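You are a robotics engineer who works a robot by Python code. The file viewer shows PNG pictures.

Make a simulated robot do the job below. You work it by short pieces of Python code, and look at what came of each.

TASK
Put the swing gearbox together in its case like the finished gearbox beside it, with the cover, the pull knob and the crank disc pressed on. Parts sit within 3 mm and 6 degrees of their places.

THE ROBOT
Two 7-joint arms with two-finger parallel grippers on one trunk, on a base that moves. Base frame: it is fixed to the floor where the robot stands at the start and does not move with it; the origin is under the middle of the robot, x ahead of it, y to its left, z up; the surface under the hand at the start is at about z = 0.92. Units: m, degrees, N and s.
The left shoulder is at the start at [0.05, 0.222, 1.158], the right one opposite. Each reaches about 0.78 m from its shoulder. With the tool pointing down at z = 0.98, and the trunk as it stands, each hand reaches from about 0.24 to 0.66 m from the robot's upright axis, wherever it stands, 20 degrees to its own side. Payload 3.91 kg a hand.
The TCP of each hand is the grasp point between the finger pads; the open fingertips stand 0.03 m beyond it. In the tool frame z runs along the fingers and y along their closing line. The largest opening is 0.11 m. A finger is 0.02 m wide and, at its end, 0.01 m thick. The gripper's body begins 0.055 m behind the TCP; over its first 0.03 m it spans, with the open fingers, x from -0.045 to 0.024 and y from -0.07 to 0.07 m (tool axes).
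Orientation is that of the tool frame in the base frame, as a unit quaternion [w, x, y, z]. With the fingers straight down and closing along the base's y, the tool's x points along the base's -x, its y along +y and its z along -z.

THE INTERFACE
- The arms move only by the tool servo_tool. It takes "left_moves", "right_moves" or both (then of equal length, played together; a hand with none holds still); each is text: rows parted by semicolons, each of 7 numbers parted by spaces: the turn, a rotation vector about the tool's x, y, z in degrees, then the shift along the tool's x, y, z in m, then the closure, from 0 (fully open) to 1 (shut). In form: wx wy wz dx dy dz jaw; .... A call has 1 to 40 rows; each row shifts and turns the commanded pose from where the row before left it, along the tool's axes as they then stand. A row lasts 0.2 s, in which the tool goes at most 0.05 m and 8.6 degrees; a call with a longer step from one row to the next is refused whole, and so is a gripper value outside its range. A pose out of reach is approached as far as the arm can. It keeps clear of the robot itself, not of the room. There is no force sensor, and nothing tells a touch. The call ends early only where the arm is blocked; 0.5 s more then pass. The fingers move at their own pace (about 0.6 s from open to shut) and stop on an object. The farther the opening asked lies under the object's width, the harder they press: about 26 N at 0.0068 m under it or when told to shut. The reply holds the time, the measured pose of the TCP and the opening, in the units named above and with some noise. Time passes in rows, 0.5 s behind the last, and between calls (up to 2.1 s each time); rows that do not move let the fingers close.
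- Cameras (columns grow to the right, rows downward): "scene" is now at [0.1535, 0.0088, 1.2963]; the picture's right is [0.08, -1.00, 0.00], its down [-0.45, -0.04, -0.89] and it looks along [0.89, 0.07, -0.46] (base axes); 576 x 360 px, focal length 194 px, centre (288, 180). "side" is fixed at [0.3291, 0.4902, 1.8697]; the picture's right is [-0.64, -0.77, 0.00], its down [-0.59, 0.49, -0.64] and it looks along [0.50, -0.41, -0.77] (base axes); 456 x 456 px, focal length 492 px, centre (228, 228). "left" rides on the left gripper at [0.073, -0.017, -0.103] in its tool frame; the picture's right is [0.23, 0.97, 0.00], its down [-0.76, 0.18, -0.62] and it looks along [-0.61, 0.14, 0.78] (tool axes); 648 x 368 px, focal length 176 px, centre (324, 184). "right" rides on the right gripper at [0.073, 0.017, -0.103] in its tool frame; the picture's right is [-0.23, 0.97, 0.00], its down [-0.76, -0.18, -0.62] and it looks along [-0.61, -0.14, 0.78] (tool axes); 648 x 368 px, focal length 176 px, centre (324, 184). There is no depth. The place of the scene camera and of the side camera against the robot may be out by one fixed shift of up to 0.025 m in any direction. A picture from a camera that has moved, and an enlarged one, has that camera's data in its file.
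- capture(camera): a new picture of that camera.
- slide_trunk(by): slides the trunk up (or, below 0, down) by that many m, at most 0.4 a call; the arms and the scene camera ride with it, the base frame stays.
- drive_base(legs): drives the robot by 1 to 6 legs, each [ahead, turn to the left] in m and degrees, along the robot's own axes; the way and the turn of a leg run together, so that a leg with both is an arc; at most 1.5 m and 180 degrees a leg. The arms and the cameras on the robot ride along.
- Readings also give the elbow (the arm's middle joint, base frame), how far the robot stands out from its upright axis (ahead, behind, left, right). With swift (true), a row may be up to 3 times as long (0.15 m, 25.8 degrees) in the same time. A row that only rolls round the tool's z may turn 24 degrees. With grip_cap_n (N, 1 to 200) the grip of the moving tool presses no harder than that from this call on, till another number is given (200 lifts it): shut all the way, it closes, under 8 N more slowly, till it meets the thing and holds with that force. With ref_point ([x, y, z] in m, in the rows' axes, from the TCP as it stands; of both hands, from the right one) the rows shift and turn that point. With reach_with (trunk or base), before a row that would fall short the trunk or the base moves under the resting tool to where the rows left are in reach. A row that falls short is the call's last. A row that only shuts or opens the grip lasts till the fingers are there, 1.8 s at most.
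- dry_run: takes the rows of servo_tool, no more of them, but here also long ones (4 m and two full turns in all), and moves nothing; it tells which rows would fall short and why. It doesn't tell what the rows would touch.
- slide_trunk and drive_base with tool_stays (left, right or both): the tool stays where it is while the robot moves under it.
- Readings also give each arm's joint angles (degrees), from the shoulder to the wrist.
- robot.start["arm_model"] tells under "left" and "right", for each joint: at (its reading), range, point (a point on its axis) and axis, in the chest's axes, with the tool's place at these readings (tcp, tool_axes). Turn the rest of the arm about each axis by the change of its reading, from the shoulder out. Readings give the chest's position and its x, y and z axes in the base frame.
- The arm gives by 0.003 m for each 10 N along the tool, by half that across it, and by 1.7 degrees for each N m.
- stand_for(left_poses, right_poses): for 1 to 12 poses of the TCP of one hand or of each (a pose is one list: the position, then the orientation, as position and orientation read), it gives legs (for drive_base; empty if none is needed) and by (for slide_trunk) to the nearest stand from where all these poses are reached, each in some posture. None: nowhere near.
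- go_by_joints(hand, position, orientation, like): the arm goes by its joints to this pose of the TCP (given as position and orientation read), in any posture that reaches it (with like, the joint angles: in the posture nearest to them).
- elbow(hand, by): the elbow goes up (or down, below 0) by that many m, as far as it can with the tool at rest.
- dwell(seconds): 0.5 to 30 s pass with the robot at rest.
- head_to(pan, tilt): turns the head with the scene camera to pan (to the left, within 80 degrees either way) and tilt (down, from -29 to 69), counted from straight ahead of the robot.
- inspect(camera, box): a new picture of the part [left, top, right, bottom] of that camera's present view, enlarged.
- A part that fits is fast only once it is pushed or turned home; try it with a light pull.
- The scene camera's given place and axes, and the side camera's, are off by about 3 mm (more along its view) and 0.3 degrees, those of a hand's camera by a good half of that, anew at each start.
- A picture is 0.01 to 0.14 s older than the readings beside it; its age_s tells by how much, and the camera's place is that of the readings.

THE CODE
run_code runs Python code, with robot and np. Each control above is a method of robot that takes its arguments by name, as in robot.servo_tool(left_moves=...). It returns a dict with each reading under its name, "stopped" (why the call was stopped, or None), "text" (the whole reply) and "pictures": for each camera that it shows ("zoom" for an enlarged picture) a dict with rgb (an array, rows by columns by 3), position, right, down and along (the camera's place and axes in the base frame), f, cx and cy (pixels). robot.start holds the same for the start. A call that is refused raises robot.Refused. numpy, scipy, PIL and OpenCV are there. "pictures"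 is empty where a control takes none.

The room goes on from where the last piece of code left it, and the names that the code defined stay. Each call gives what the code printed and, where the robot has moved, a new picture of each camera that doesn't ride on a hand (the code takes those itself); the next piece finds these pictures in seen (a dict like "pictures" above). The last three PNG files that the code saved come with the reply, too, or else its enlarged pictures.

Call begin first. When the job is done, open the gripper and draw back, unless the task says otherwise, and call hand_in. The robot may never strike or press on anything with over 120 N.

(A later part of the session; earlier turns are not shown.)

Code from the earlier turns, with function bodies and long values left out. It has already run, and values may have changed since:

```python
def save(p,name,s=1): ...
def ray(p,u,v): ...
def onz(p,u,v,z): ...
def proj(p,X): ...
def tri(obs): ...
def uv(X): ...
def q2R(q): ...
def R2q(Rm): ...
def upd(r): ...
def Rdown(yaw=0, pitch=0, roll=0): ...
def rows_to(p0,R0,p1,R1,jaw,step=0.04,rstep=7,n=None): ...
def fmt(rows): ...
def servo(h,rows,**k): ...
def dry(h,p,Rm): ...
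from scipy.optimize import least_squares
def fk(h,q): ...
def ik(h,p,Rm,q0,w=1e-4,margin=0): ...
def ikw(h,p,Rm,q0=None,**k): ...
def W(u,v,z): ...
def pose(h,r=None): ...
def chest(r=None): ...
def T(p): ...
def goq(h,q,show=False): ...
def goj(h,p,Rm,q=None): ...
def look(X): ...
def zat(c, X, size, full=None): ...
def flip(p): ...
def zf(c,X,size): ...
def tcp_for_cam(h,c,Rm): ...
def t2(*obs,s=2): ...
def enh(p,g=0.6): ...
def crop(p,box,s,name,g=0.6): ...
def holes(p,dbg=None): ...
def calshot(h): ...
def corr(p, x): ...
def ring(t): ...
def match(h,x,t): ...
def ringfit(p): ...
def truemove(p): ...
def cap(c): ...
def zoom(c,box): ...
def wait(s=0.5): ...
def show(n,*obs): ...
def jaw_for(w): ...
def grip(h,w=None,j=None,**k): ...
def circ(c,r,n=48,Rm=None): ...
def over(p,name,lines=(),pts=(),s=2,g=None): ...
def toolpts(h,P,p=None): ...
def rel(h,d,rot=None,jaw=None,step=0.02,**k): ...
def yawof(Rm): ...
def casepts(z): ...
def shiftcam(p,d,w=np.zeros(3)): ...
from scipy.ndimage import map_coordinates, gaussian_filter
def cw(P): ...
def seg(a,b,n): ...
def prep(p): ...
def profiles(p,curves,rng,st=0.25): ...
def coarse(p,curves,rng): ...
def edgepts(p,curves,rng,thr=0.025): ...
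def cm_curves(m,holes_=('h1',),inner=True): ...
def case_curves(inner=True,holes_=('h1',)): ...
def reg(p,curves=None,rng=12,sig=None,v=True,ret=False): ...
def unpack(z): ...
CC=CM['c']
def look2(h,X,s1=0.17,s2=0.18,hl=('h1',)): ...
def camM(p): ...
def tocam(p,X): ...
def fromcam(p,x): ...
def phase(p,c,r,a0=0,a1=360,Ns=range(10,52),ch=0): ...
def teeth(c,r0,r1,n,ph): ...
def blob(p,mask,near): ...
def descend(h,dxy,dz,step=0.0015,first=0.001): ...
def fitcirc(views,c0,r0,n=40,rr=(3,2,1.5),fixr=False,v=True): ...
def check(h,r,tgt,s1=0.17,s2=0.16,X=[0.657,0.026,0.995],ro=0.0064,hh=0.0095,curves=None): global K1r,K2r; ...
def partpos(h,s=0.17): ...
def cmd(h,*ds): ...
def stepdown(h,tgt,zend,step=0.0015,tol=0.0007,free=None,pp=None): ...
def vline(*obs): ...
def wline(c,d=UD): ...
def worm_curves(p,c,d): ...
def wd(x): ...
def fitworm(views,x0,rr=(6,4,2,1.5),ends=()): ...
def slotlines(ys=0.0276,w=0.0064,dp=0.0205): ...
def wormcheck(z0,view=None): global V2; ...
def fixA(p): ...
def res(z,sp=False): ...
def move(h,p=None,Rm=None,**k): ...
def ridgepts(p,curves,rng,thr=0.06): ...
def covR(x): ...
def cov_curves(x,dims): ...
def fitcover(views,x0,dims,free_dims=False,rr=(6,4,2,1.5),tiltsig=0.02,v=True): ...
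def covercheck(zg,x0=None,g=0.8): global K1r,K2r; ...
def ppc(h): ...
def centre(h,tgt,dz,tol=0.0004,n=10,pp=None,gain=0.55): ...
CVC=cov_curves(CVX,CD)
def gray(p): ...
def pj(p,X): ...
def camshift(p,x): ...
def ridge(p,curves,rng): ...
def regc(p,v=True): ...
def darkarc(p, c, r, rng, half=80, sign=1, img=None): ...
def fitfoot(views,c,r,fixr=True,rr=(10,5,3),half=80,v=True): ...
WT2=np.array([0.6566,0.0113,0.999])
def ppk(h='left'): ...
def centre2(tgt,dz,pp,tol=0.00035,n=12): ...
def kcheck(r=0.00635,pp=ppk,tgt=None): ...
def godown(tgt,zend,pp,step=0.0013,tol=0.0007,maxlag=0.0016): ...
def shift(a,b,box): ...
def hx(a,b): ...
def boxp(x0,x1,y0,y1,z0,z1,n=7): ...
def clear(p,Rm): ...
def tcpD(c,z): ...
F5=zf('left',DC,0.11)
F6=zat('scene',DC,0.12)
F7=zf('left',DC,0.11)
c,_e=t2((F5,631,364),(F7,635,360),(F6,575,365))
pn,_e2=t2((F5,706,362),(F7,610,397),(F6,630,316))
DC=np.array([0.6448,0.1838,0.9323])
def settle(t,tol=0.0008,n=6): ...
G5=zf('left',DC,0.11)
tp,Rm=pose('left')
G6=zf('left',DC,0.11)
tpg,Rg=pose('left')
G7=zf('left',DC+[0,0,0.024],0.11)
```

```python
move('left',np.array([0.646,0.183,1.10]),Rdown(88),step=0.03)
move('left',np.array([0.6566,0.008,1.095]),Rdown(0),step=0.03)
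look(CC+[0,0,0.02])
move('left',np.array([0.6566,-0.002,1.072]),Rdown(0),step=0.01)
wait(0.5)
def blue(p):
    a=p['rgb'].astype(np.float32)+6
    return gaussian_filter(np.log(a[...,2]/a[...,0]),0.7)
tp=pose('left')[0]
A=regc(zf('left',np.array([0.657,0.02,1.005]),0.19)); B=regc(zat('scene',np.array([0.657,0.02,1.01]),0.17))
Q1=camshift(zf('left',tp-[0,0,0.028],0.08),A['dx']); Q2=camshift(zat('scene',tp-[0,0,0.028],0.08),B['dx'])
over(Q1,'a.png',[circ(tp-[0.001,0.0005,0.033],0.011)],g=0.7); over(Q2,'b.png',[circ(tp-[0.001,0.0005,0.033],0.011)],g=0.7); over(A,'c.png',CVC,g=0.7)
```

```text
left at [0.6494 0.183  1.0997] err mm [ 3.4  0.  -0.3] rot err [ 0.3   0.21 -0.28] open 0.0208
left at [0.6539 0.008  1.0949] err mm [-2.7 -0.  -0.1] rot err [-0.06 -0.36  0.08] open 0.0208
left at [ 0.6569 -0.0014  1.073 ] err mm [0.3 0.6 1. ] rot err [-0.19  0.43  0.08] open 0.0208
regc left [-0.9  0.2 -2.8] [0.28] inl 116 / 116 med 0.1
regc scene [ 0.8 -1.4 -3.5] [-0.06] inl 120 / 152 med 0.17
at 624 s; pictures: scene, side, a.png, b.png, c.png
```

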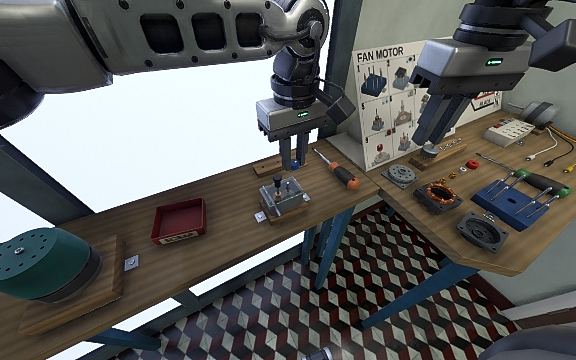

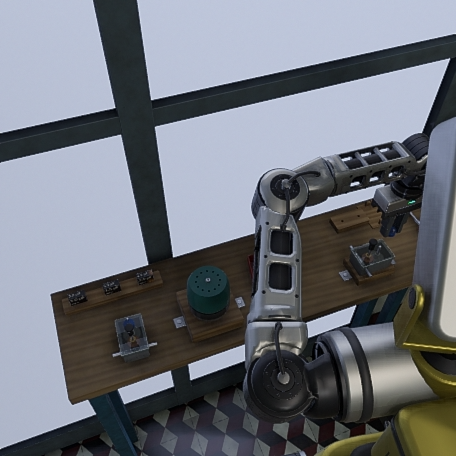

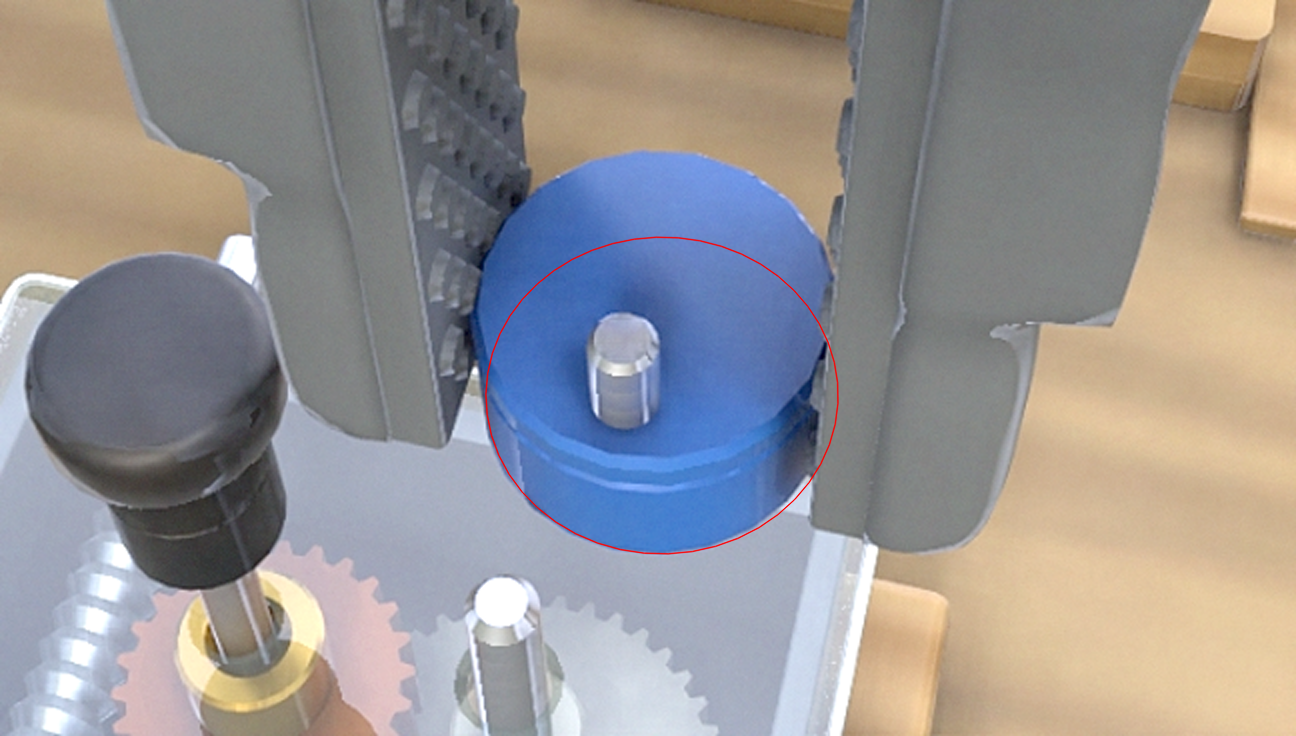

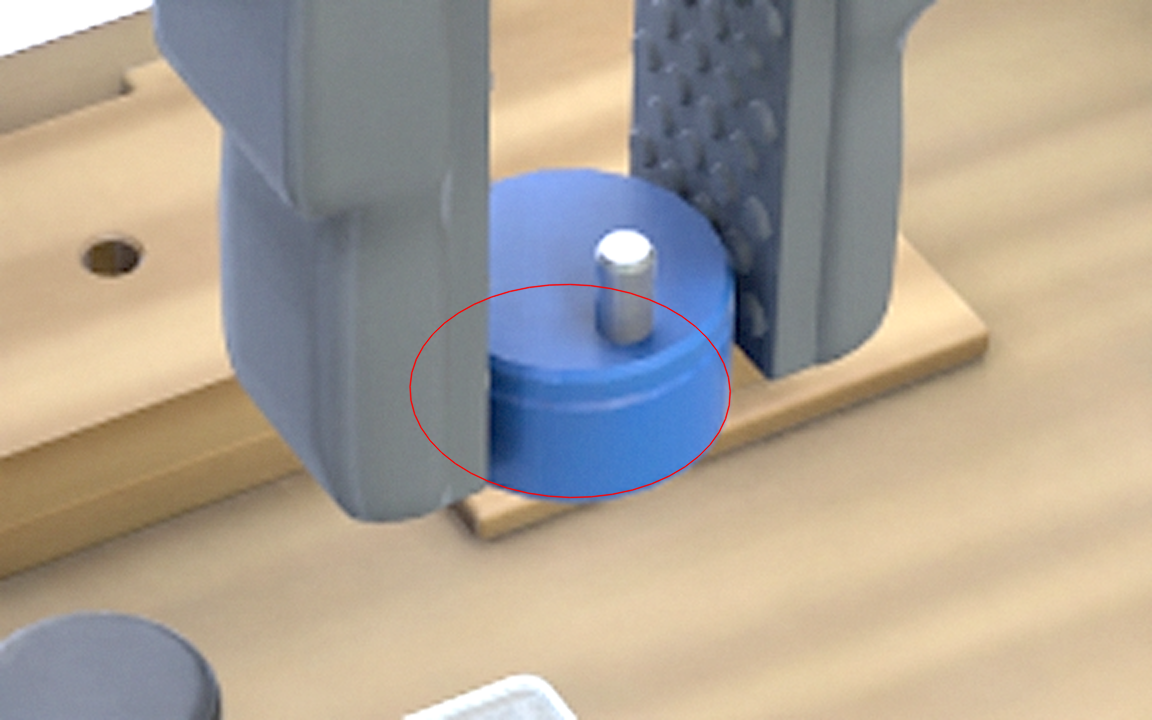

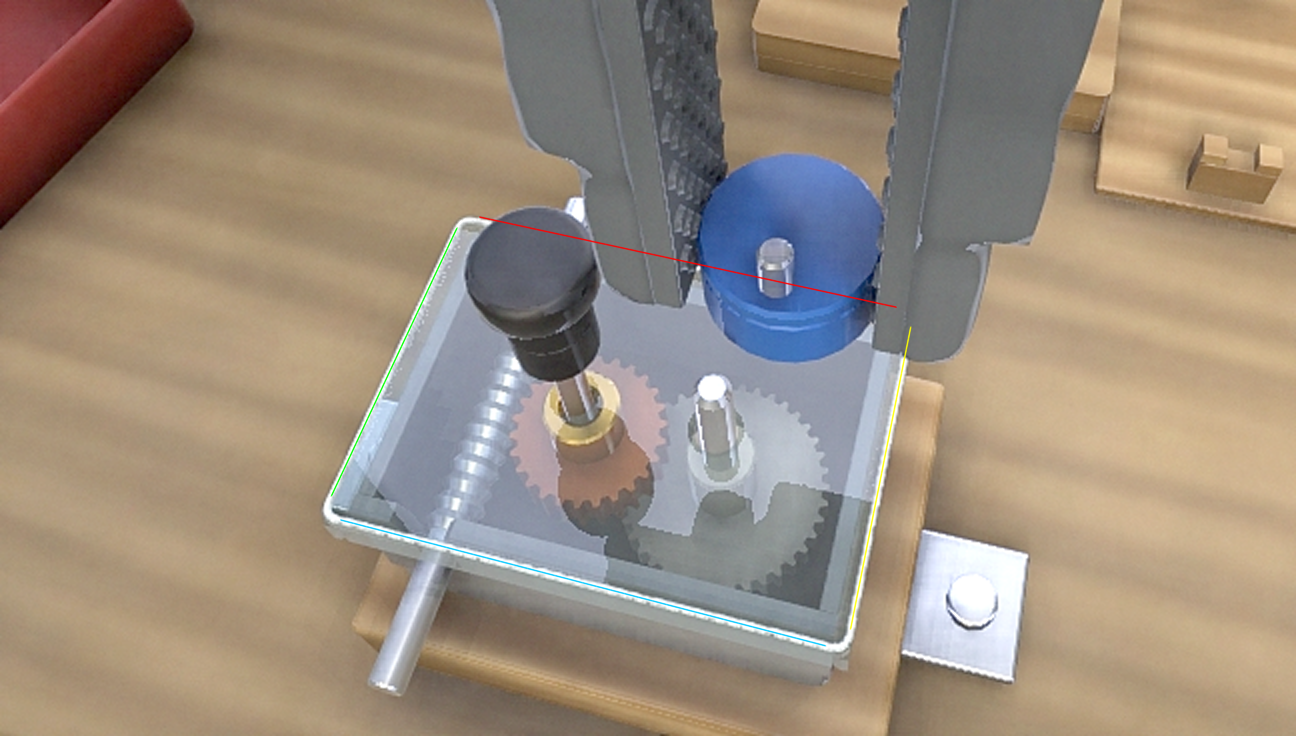

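```python
def fitblue(views,c,r,fixr=True,rr=(8,4,2.5),v=True):
    x=np.r_[c,r]
    ims=[np.log(np.clip(120-60*blue(p),1,None)) for p in views]
    for rng in rr:
        O=[(p,darkarc(p,x[:3],x[3],rng,85,img=im)) for p,im in zip(views,ims)]
        f=lambda y:np.concatenate([np.array([(pj(p,y[:3]+y[3]*e)[0]-u)@n for e,u,n in o]) for p,o in O]+[[(y[3]-r)/(1e-6 if fixr else 1e-3)]])
        x=least_squares(f,x,loss='cauchy',f_scale=0.6,x_scale=1e-3).x
    e=np.abs(f(x))
    if v: print('disc',np.round(x,4),'n',[len(o) for p,o in O],'med',round(np.median(e),2))
    return x
xd=fitblue([Q1,Q2],tp-[0.001,0.0005,0.033],0.011,fixr=False)
PARTD=tocam(Q1,xd[:3]); RDISC=xd[3]
pn,_e=t2((Q1,625,338),(Q2,625,248)); ct,_e2=t2((Q1,655,303),(Q2,572,268))
print('pin',(pn-xd[:3])*1000,_e,'top',(ct-xd[:3])*1000,_e2,'az',np.degrees(np.arctan2(*(pn-ct)[1::-1])),np.degrees(np.arctan2(*(pn-xd[:3])[1::-1])))
ln=[circ(xd[:3],xd[3]),circ(xd[:3]+[0,0,0.012],xd[3]-0.0005)]
over(Q1,'a.png',ln,g=0.7); over(Q2,'b.png',ln,g=0.7)
def ppd(h='left'):
    A=regc(zf(h,np.array([0.657,0.02,0.995]),0.19),v=False)
    return fromcam(A,PARTD),A
print(ppd()[0],xd[:3])
move('left',np.array([0.6566,0.004,1.074]),Rdown(90),step=0.01)
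wait(0.5)
X,A=ppd(); print(X,A['dx'],pose('left')[0])
over(A,'c.png',CVC+[circ(X,RDISC),circ(WT2,0.0019)],g=0.7)
```

```text
disc [ 0.6558 -0.0016  1.0396  0.0108] n [30, 22] med 0.33
pin [-6.7284  0.099  18.2601] [[np.float64(0.6), np.float64(3.0)], [np.float64(-1.8), np.float64(-1.6)]] top [-0.2569  0.0203 11.5157] [[np.float64(-0.4), np.float64(-0.6)], [np.float64(0.6), np.float64(0.4)]] az 179.30303270599816 179.15672810856944
[ 0.6558 -0.0016  1.0395] [ 0.6558 -0.0016  1.0396]
left at [0.6588 0.0035 1.0745] err mm [ 2.2 -0.5  0.5] rot err [ 0.   0.  -0.3] open 0.0208
[0.6578 0.0024 1.0433] [-0.0002  0.0004 -0.0023  0.      0.      0.0062] [0.6585 0.0038 1.0747]
at 628 s; pictures: scene, side, a.png, b.png, c.png
```

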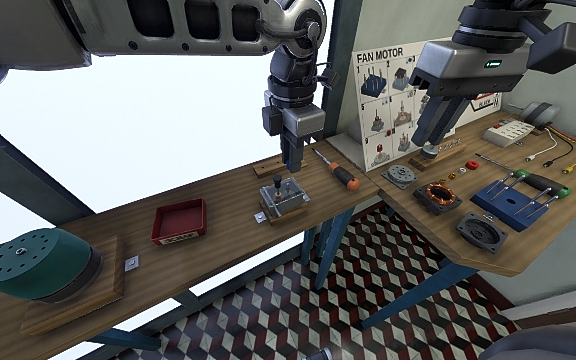

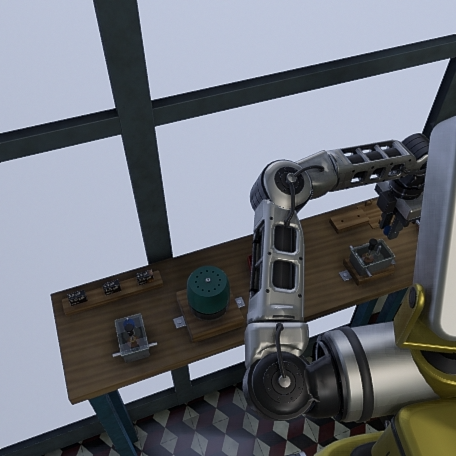

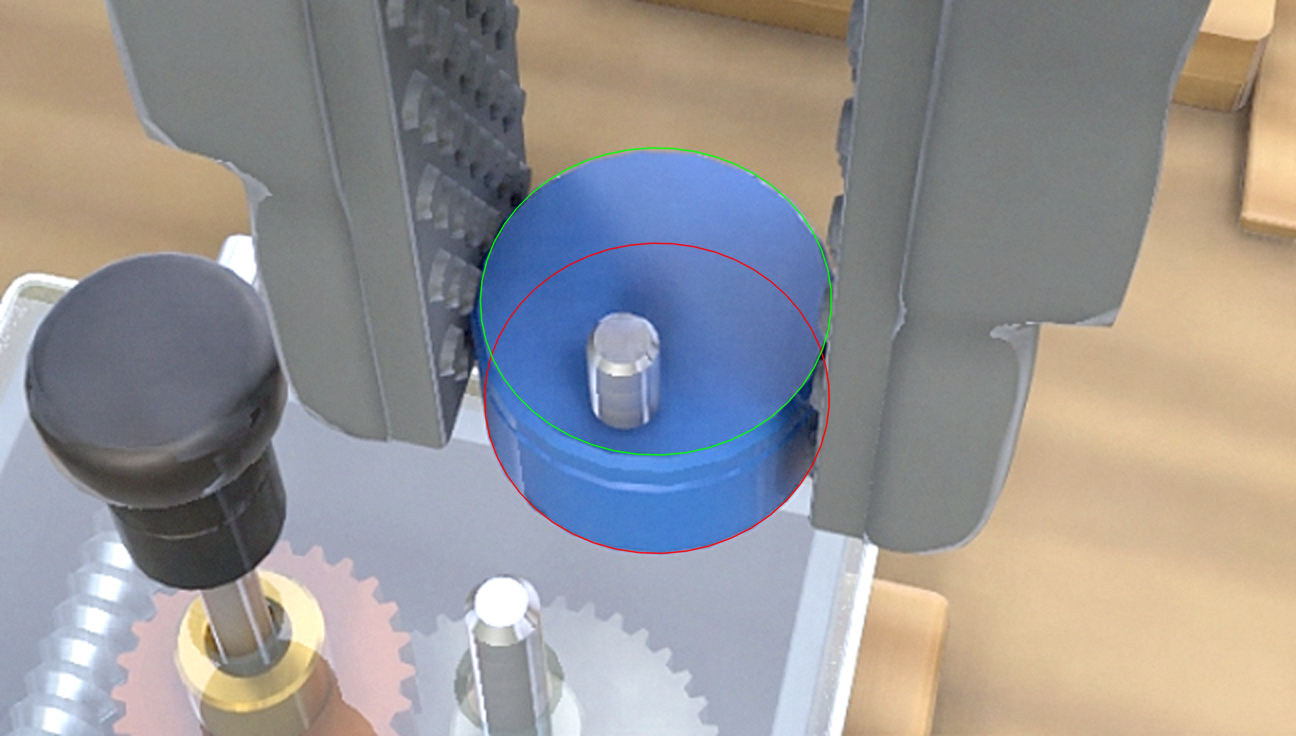

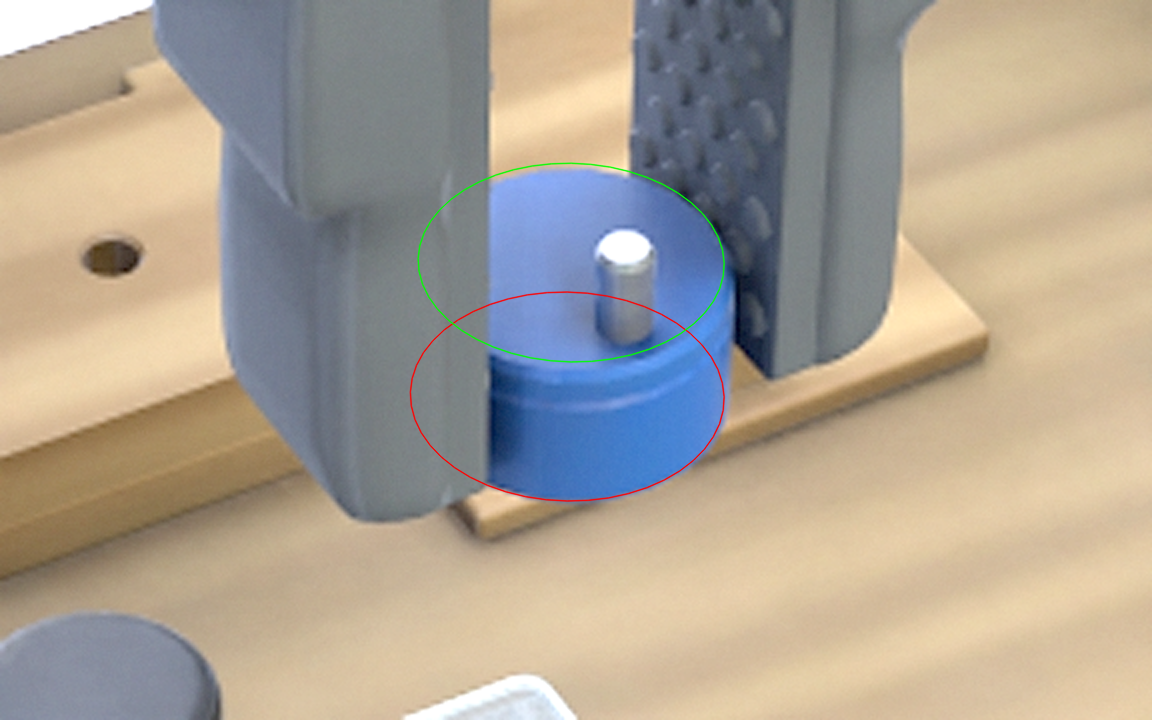

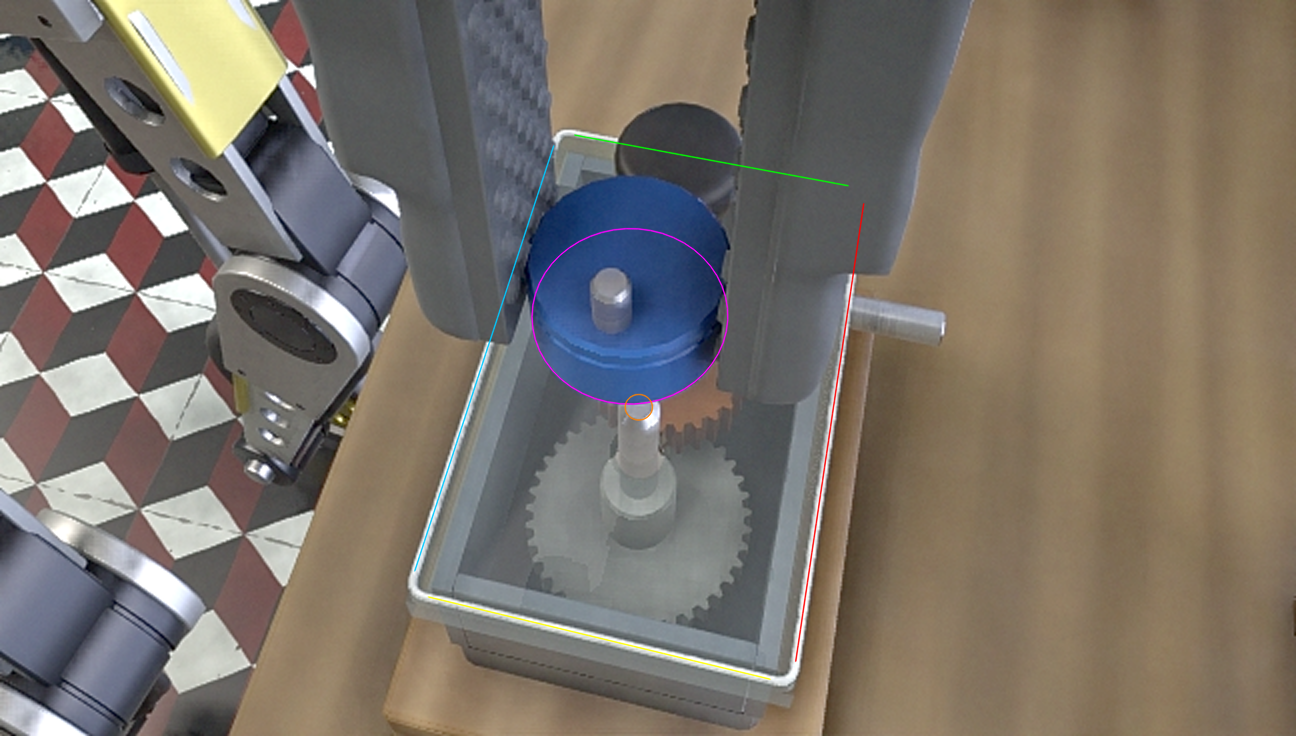

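```python
X,_=ppd(); d=np.array([0.6566,0.0085,X[2]])-X; cmd('left',d)
X,_=ppd(); print(X)
d=np.array([0.6566,0.0095,1.006])-X; cmd('left',*[d/6]*6)
wait(0.5)
def dcheck(fit=True):
    X,A=ppd(); B=regc(zat('scene',np.array([0.657,0.024,1.0]),0.15))
    Q1=camshift(zf('left',np.array([0.6566,0.011,1.003]),0.09),A['dx']); Q2=camshift(zat('scene',np.array([0.6566,0.015,1.003]),0.08),B['dx'])
    print('pred',np.round((X-WT2)*1000,2),'tcp-disc',np.round((pose('left')[0]-X)*1000,1),np.round(A['dx']*1000,1))
    ln=[circ(X,RDISC),np.array([WT2-[0,0,0.02],WT2+[0,0,0.02]]),circ(X+[0,0,0.0115],RDISC-0.0004),circ(WT2,0.0019)]
    over(Q1,'a.png',ln,g=0.7); over(Q2,'b.png',ln,g=0.7)
    return X,Q1,Q2
X,Q1,Q2=dcheck()
xd=fitblue([Q1,Q2],X,RDISC); print((xd[:3]-WT2)*1000)
```

```text
[0.6562 0.0091 1.0432]
regc scene [ 1.3 -1.4 -3.8] [-0.1] inl 106 / 124 med 0.17
pred [ 0.7  -2.97  6.75] tcp-disc [-0.6  0.9 30.7] [-1.5 -0.5 -2.   0.   0.   6.2]
disc [0.6572 0.0085 1.0053 0.0108] n [28, 12] med 0.28
[ 0.6285 -2.7891  6.2684]
at 631 s; pictures: scene, side, a.png, b.png
```

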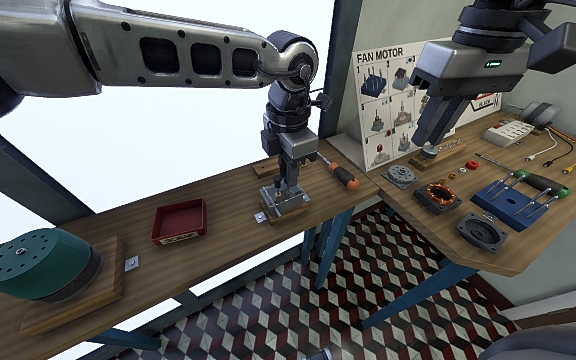

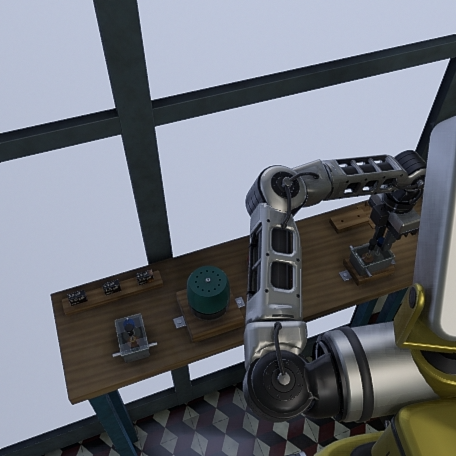

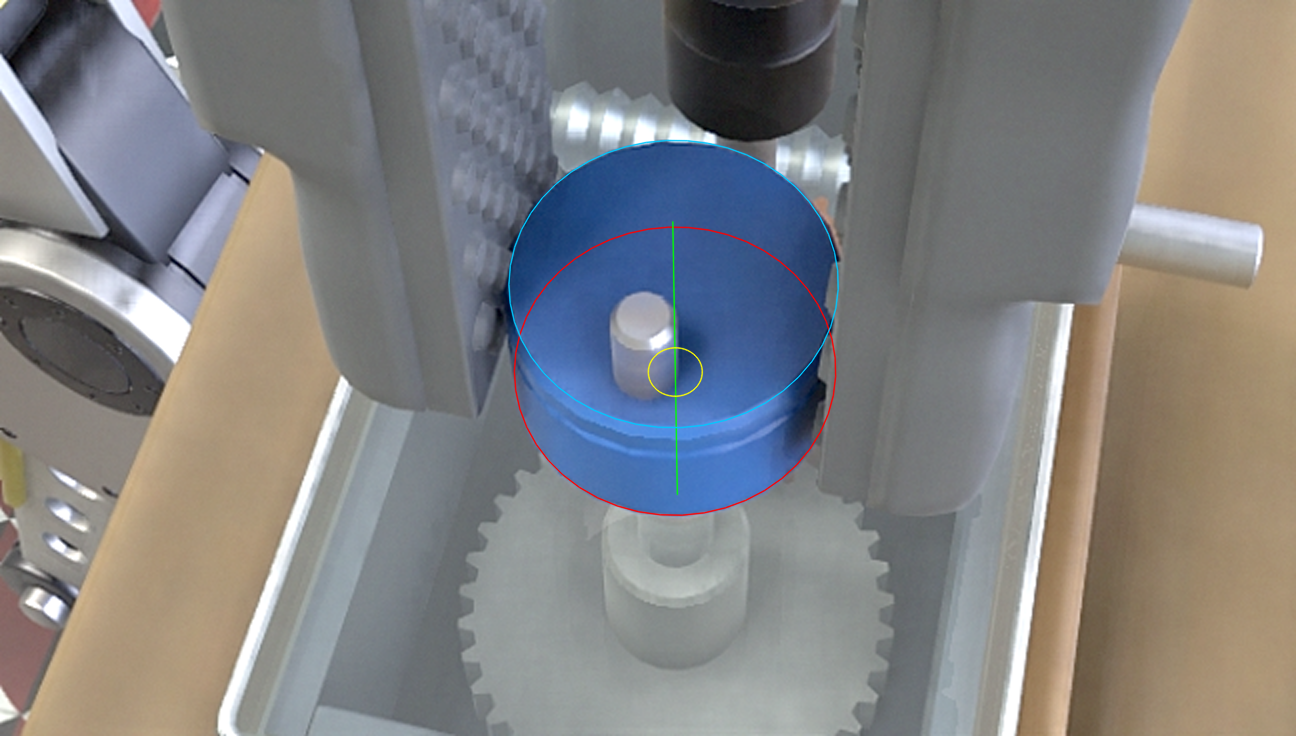

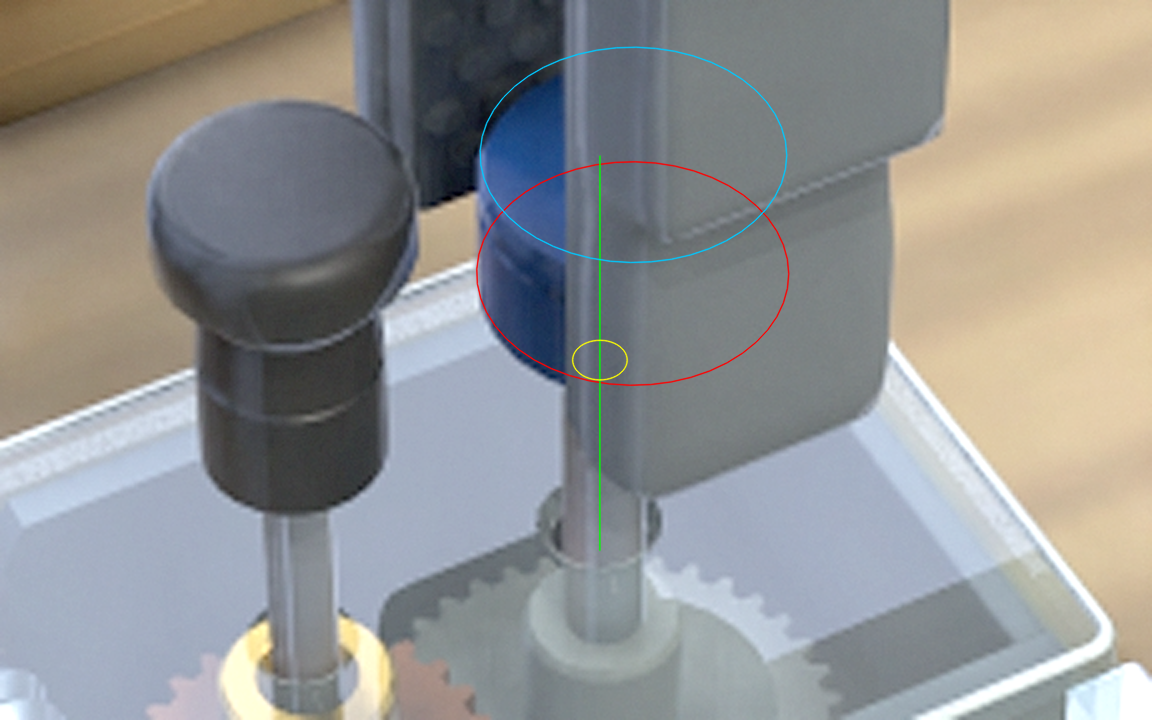

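```python
WT3=np.array([0.6566,0.0112,0.999])
X=centre2(WT3,0.002,ppd,tol=0.00035,n=14)
X,Q1,Q2=dcheck()
```

```text
err [ 0.7  -2.87  4.75]
  err [-0.52  0.05  0.28]
  err [-0.9  -0.08  0.19]
  err [0.39 0.08 0.37]
  err [0.44 0.21 0.34]
  err [0.46 0.24 0.34]
  err [ 0.16 -0.48  0.31]
  err [-0.39  0.27  0.23]
  err [-0.17  0.5  -0.  ]
  err [-0.13  0.55 -0.06]
  err [-0.13  0.53 -0.07]
  err [-0.12  0.53 -0.06]
  err [ 0.53 -0.76  0.1 ]
  err [ 0.29 -0.81 -0.06]
regc scene [ 1.2 -1.5 -3.7] [-0.1] inl 111 / 127 med 0.19
pred [-0.38  0.39  1.89] tcp-disc [ 0.1  1.6 30.6] [-1.4 -0.2 -1.5  0.   0.   4.6]
at 636 s; pictures: scene, side, a.png, b.png
```

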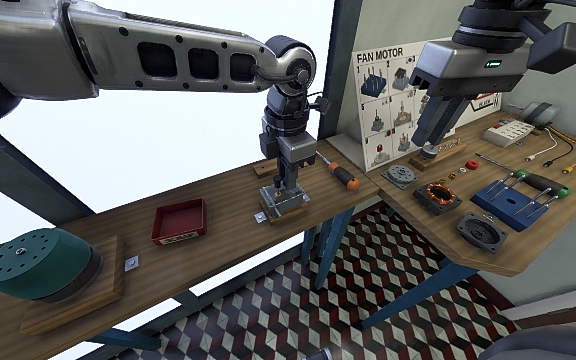

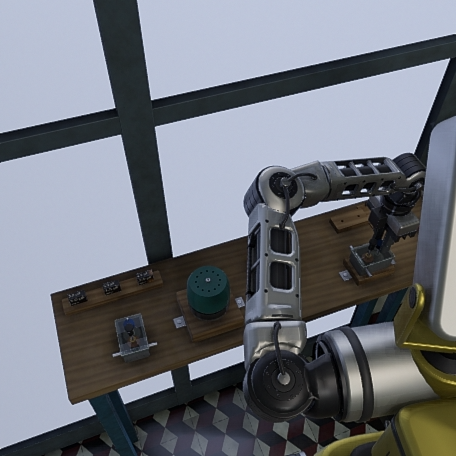

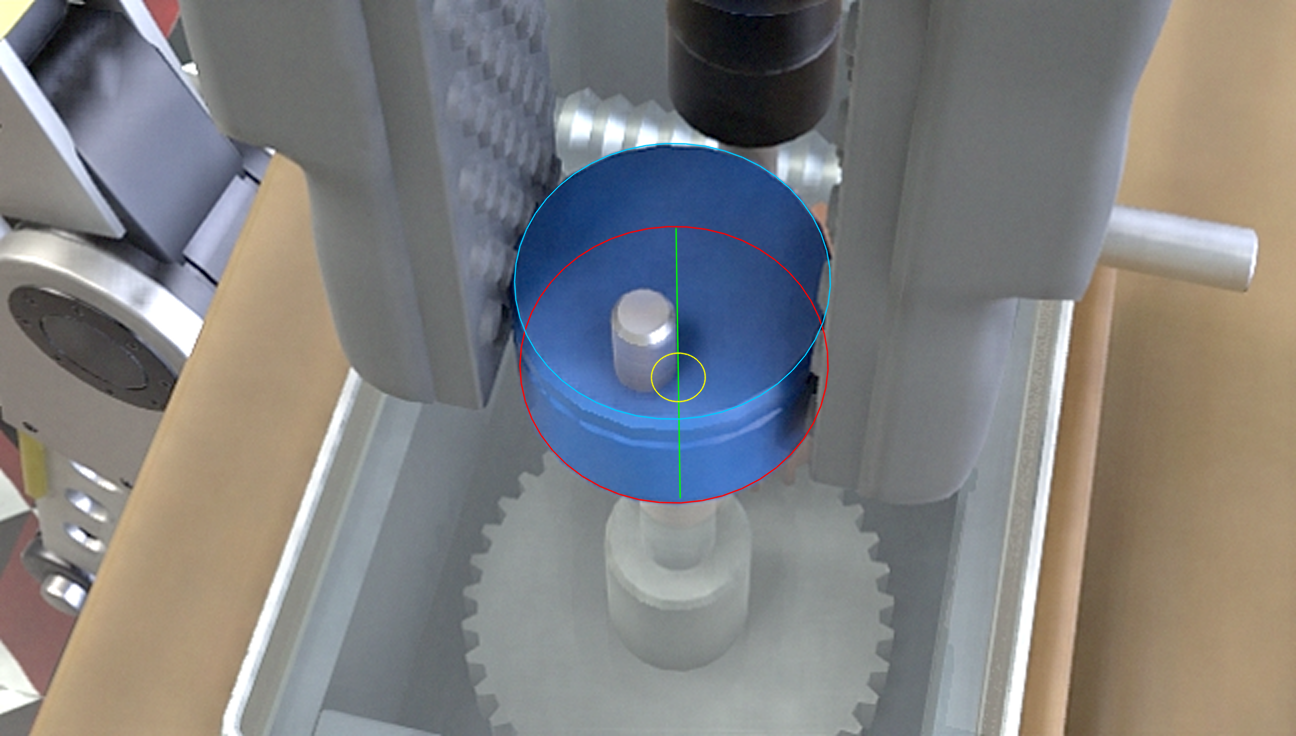

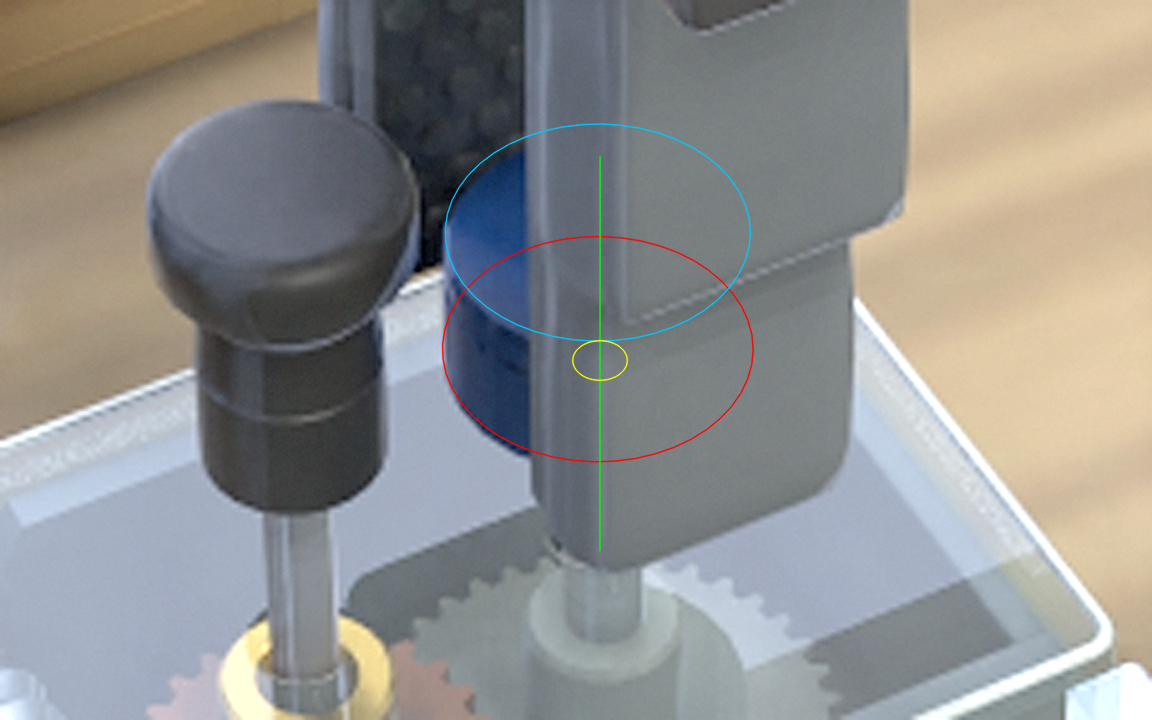

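```python
for i in range(12):
    X,_=ppd(); e=X-WT3; print(np.round(e*1000,2))
    if np.hypot(*e[:2])<0.00042: break
    cmd('left',np.r_[-0.35*e[:2],(0.0015-e[2])*0.4])
if np.hypot(*e[:2])<0.00055:
    X,zc=godown(WT3,-0.0035,ppd,step=0.0012,tol=0.0007)
X,Q1,Q2=dcheck()
```

```text
[-0.39  0.49  1.9 ]
[-0.22  0.51  1.93]
[-0.73 -0.24  0.83]
[-0.63 -0.31  0.77]
[ 0.41 -0.86  1.72]
[ 0.61 -0.06  0.97]
[-0.34  0.46  1.74]
[-0.3   0.46  1.97]
[0.78 0.13 0.72]
[0.72 0.08 0.79]
[0.02 0.36 1.35]
[0.07 0.33 0.98] lag 0.82
[ 0.23 -0.15 -0.41] lag 0.63
[ 0.36  0.01 -1.59] lag 0.65
[ 0.35  0.09 -3.11] lag 0.32
[-0.24 -0.78 -4.09] lag 0.54
   fix [ 0.23 -0.11 -5.26]
regc scene [ 1.3 -1.3 -3.7] [-0.12] inl 110 / 127 med 0.18
pred [ 0.23 -0.22 -5.26] tcp-disc [ 0.7  1.2 32.3] [-0.3 -0.2 -2.9  0.   0.   5.2]
at 643 s; pictures: scene, side, a.png, b.png
```

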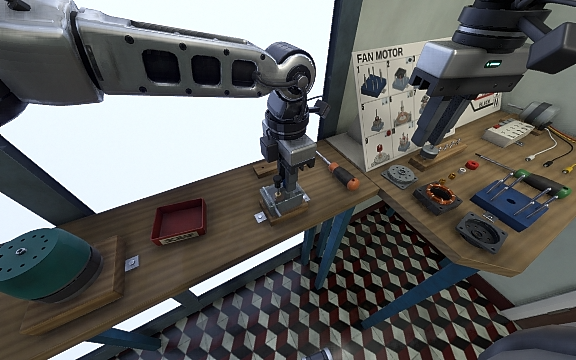

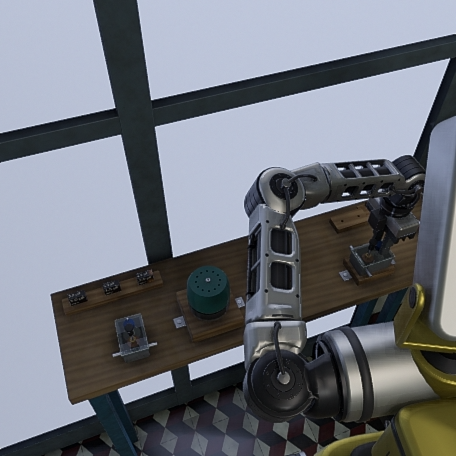

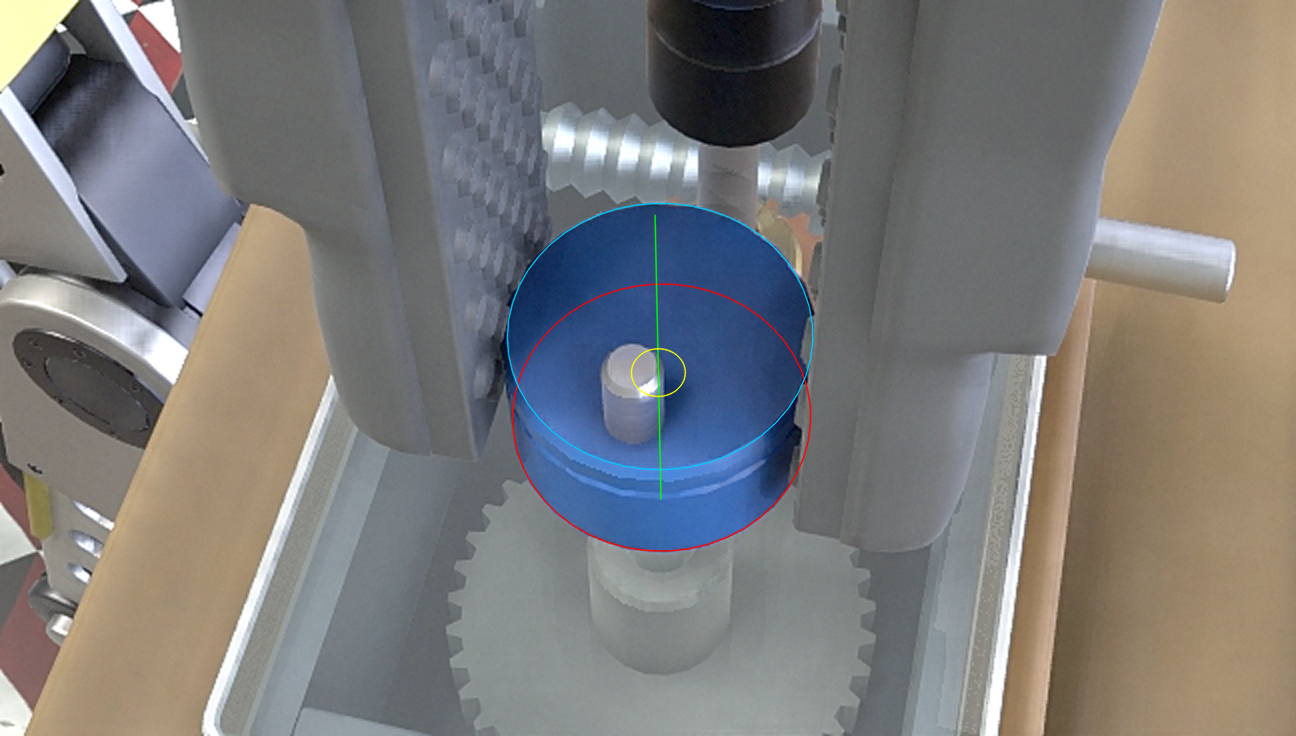

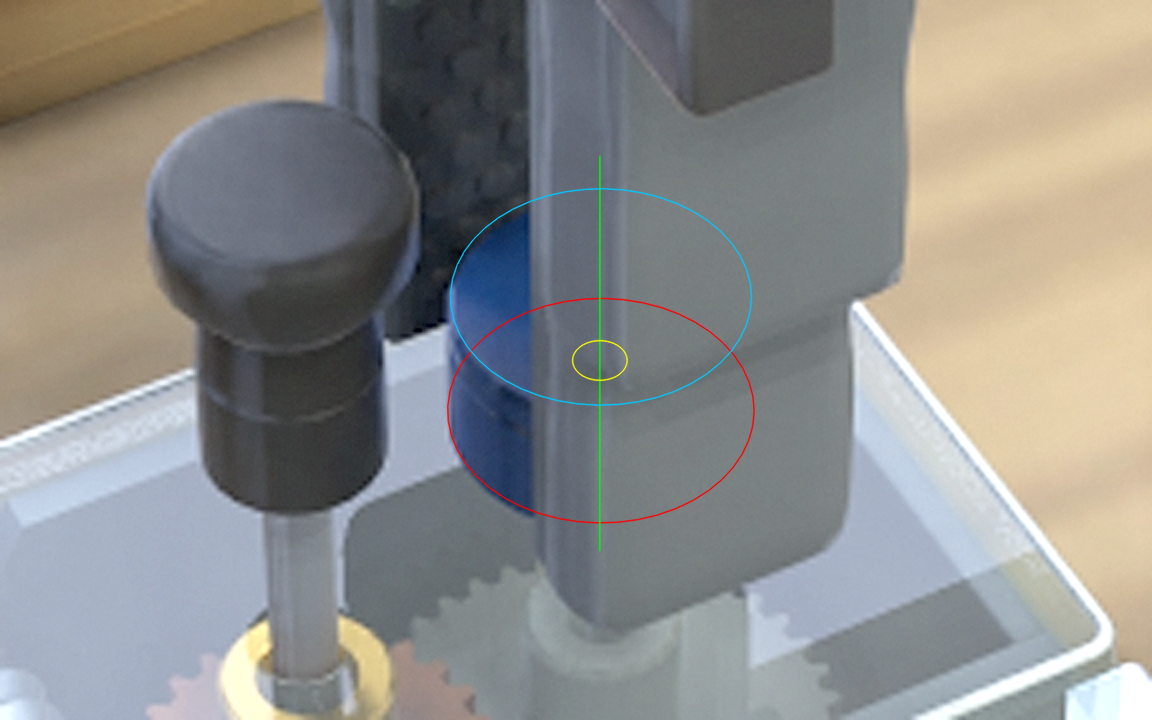

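```python
X,zc=godown(WT3,-0.011,ppd,step=0.0012,tol=0.0009,maxlag=0.0022)
print(pose('left')[0])
for i in range(2):
    if X[2]-zc>0.0045: break
    cmd('left',np.array([0,0,-0.0014])); zc-=0.0014
    X,_=ppd(); print(np.round((X-WT3)*1000,2),'lag',round((X[2]-zc)*1000,1))
X,Q1,Q2=dcheck(); print(pose('left'))
```

```text
[ 0.24 -0.05 -5.29] lag 1.16
[ 0.37  0.04 -6.2 ] lag 1.44
[ 0.47  0.02 -7.44] lag 1.4
[ 0.36 -0.02 -8.34] lag 1.7
[ 0.26 -0.09 -8.27] lag 2.97
resisting
[0.6571 0.0127 1.0217]
[ 0.15 -0.1  -8.24] lag 4.4
[ 0.22 -0.13 -8.26] lag 5.8
regc scene [ 1.4 -1.6 -3.9] [-0.08] inl 107 / 122 med 0.11
pred [ 0.22 -0.23 -8.24] tcp-disc [ 0.2  1.6 30.9] [-1.7 -0.4 -1.4  0.   0.   6.4]
(array([0.657 , 0.0126, 1.0217]), Rotation.from_matrix(array([[-0.0053, -1.    ,  0.    ],
                            [-1.    ,  0.0053,  0.    ],
                            [-0.    ,  0.    , -1.    ]])))
at 646 s; pictures: scene, side, a.png, b.png
```

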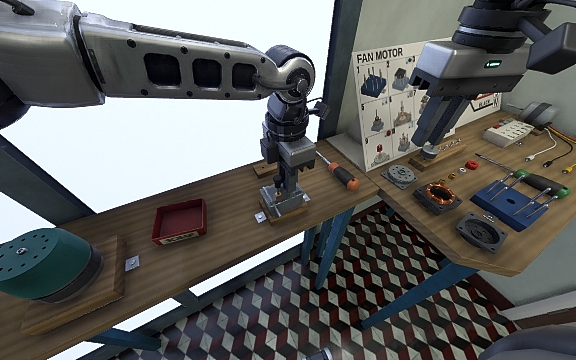

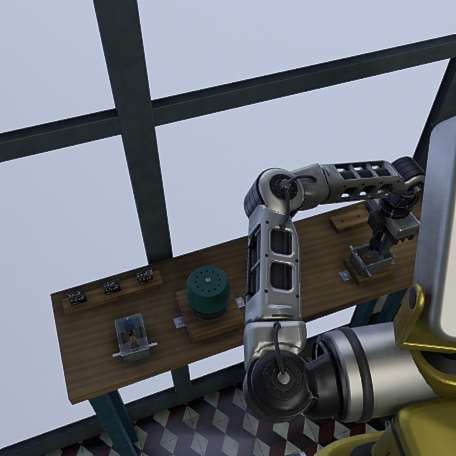

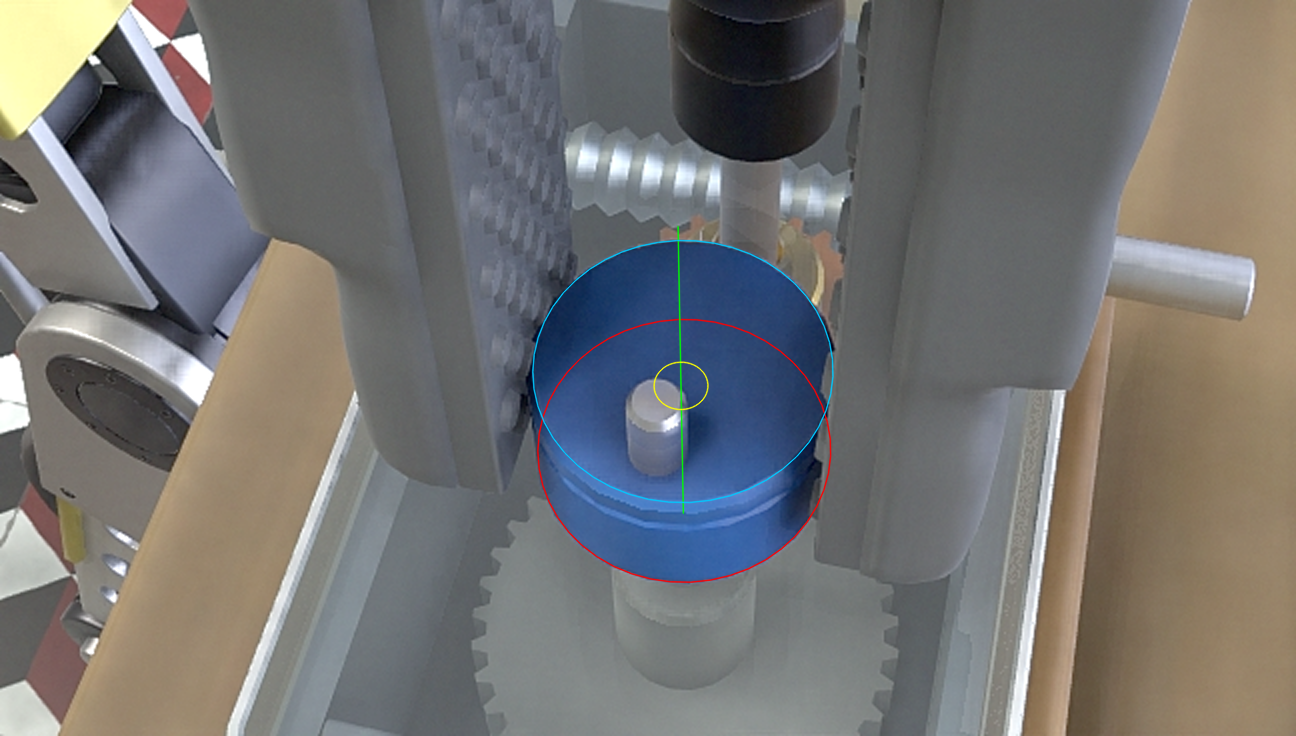

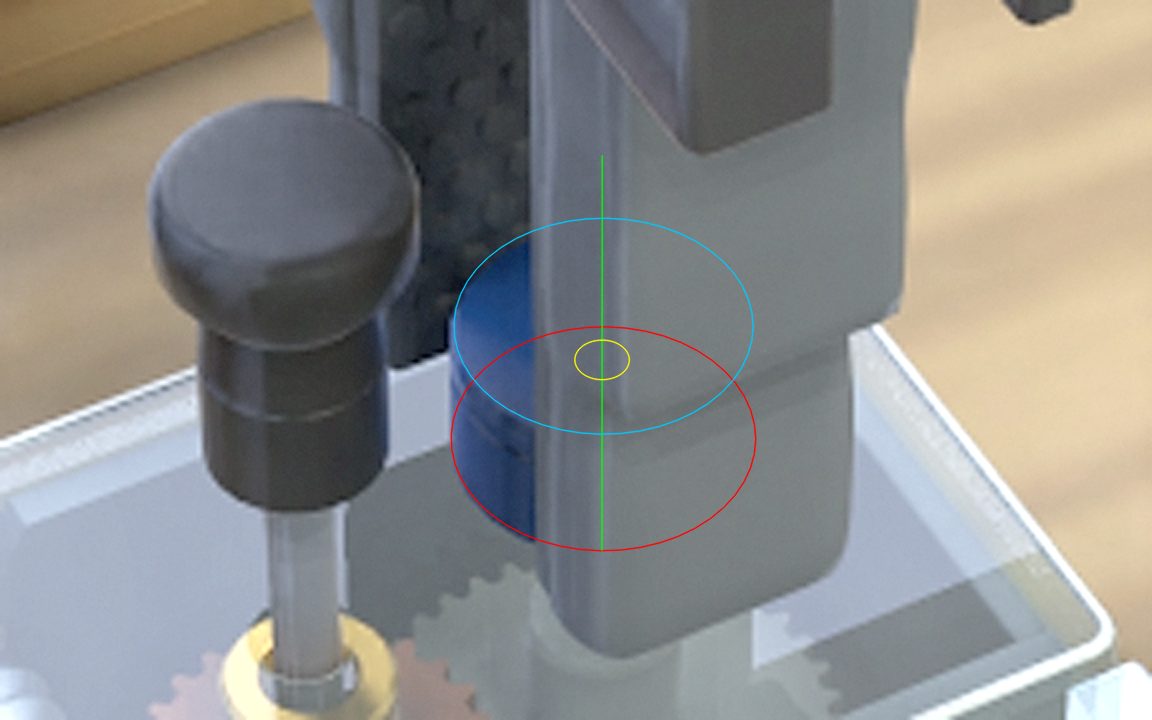

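```python
lag=X[2]-zc
cmd('left',np.array([0,0,(lag-0.001)/2]),np.array([0,0,(lag-0.001)/2]))
grip('left',0.034)
cmd('left',np.array([0,-0.0005,0.007]),np.array([0,-0.0005,0.007]),np.array([0,-0.0005,0.007]))
print(pose('left')[0])
grip('left',0.0095)
for i in range(5):
    X,_=ppd(); e=X-np.array([0.6567,0.0098,1.0065]); print(np.round(e*1000,2))
    if np.linalg.norm(e)<0.0009: break
    cmd('left',-0.6*e)
X,A=ppd(); B=regc(zat('scene',np.array([0.657,0.024,1.0]),0.15))
DB=np.array([0.6566,0.0110,0.9907])
ln3=[circ(DB,0.011),circ(DB+[0,0,0.0116],0.0104)]
Q1=camshift(zf('left',np.array([0.6566,0.011,1.003]),0.09),A['dx'])
over(Q1,'a.png',ln3,g=0.7); over(B,'b.png',ln3,g=0.7); print(pose('left')[0])
```

```text
left opening 0.034
[0.6558 0.0111 1.0436]
left opening 0.0099
[-0.62 -0.69  6.09]
[ 1.01 -0.32  3.14]
[-0.53  0.21  0.63]
regc scene [ 1.2 -1.5 -3.7] [-0.07] inl 116 / 133 med 0.17
[0.6564 0.0115 1.0366]
at 650 s; pictures: scene, side, a.png, b.png
```

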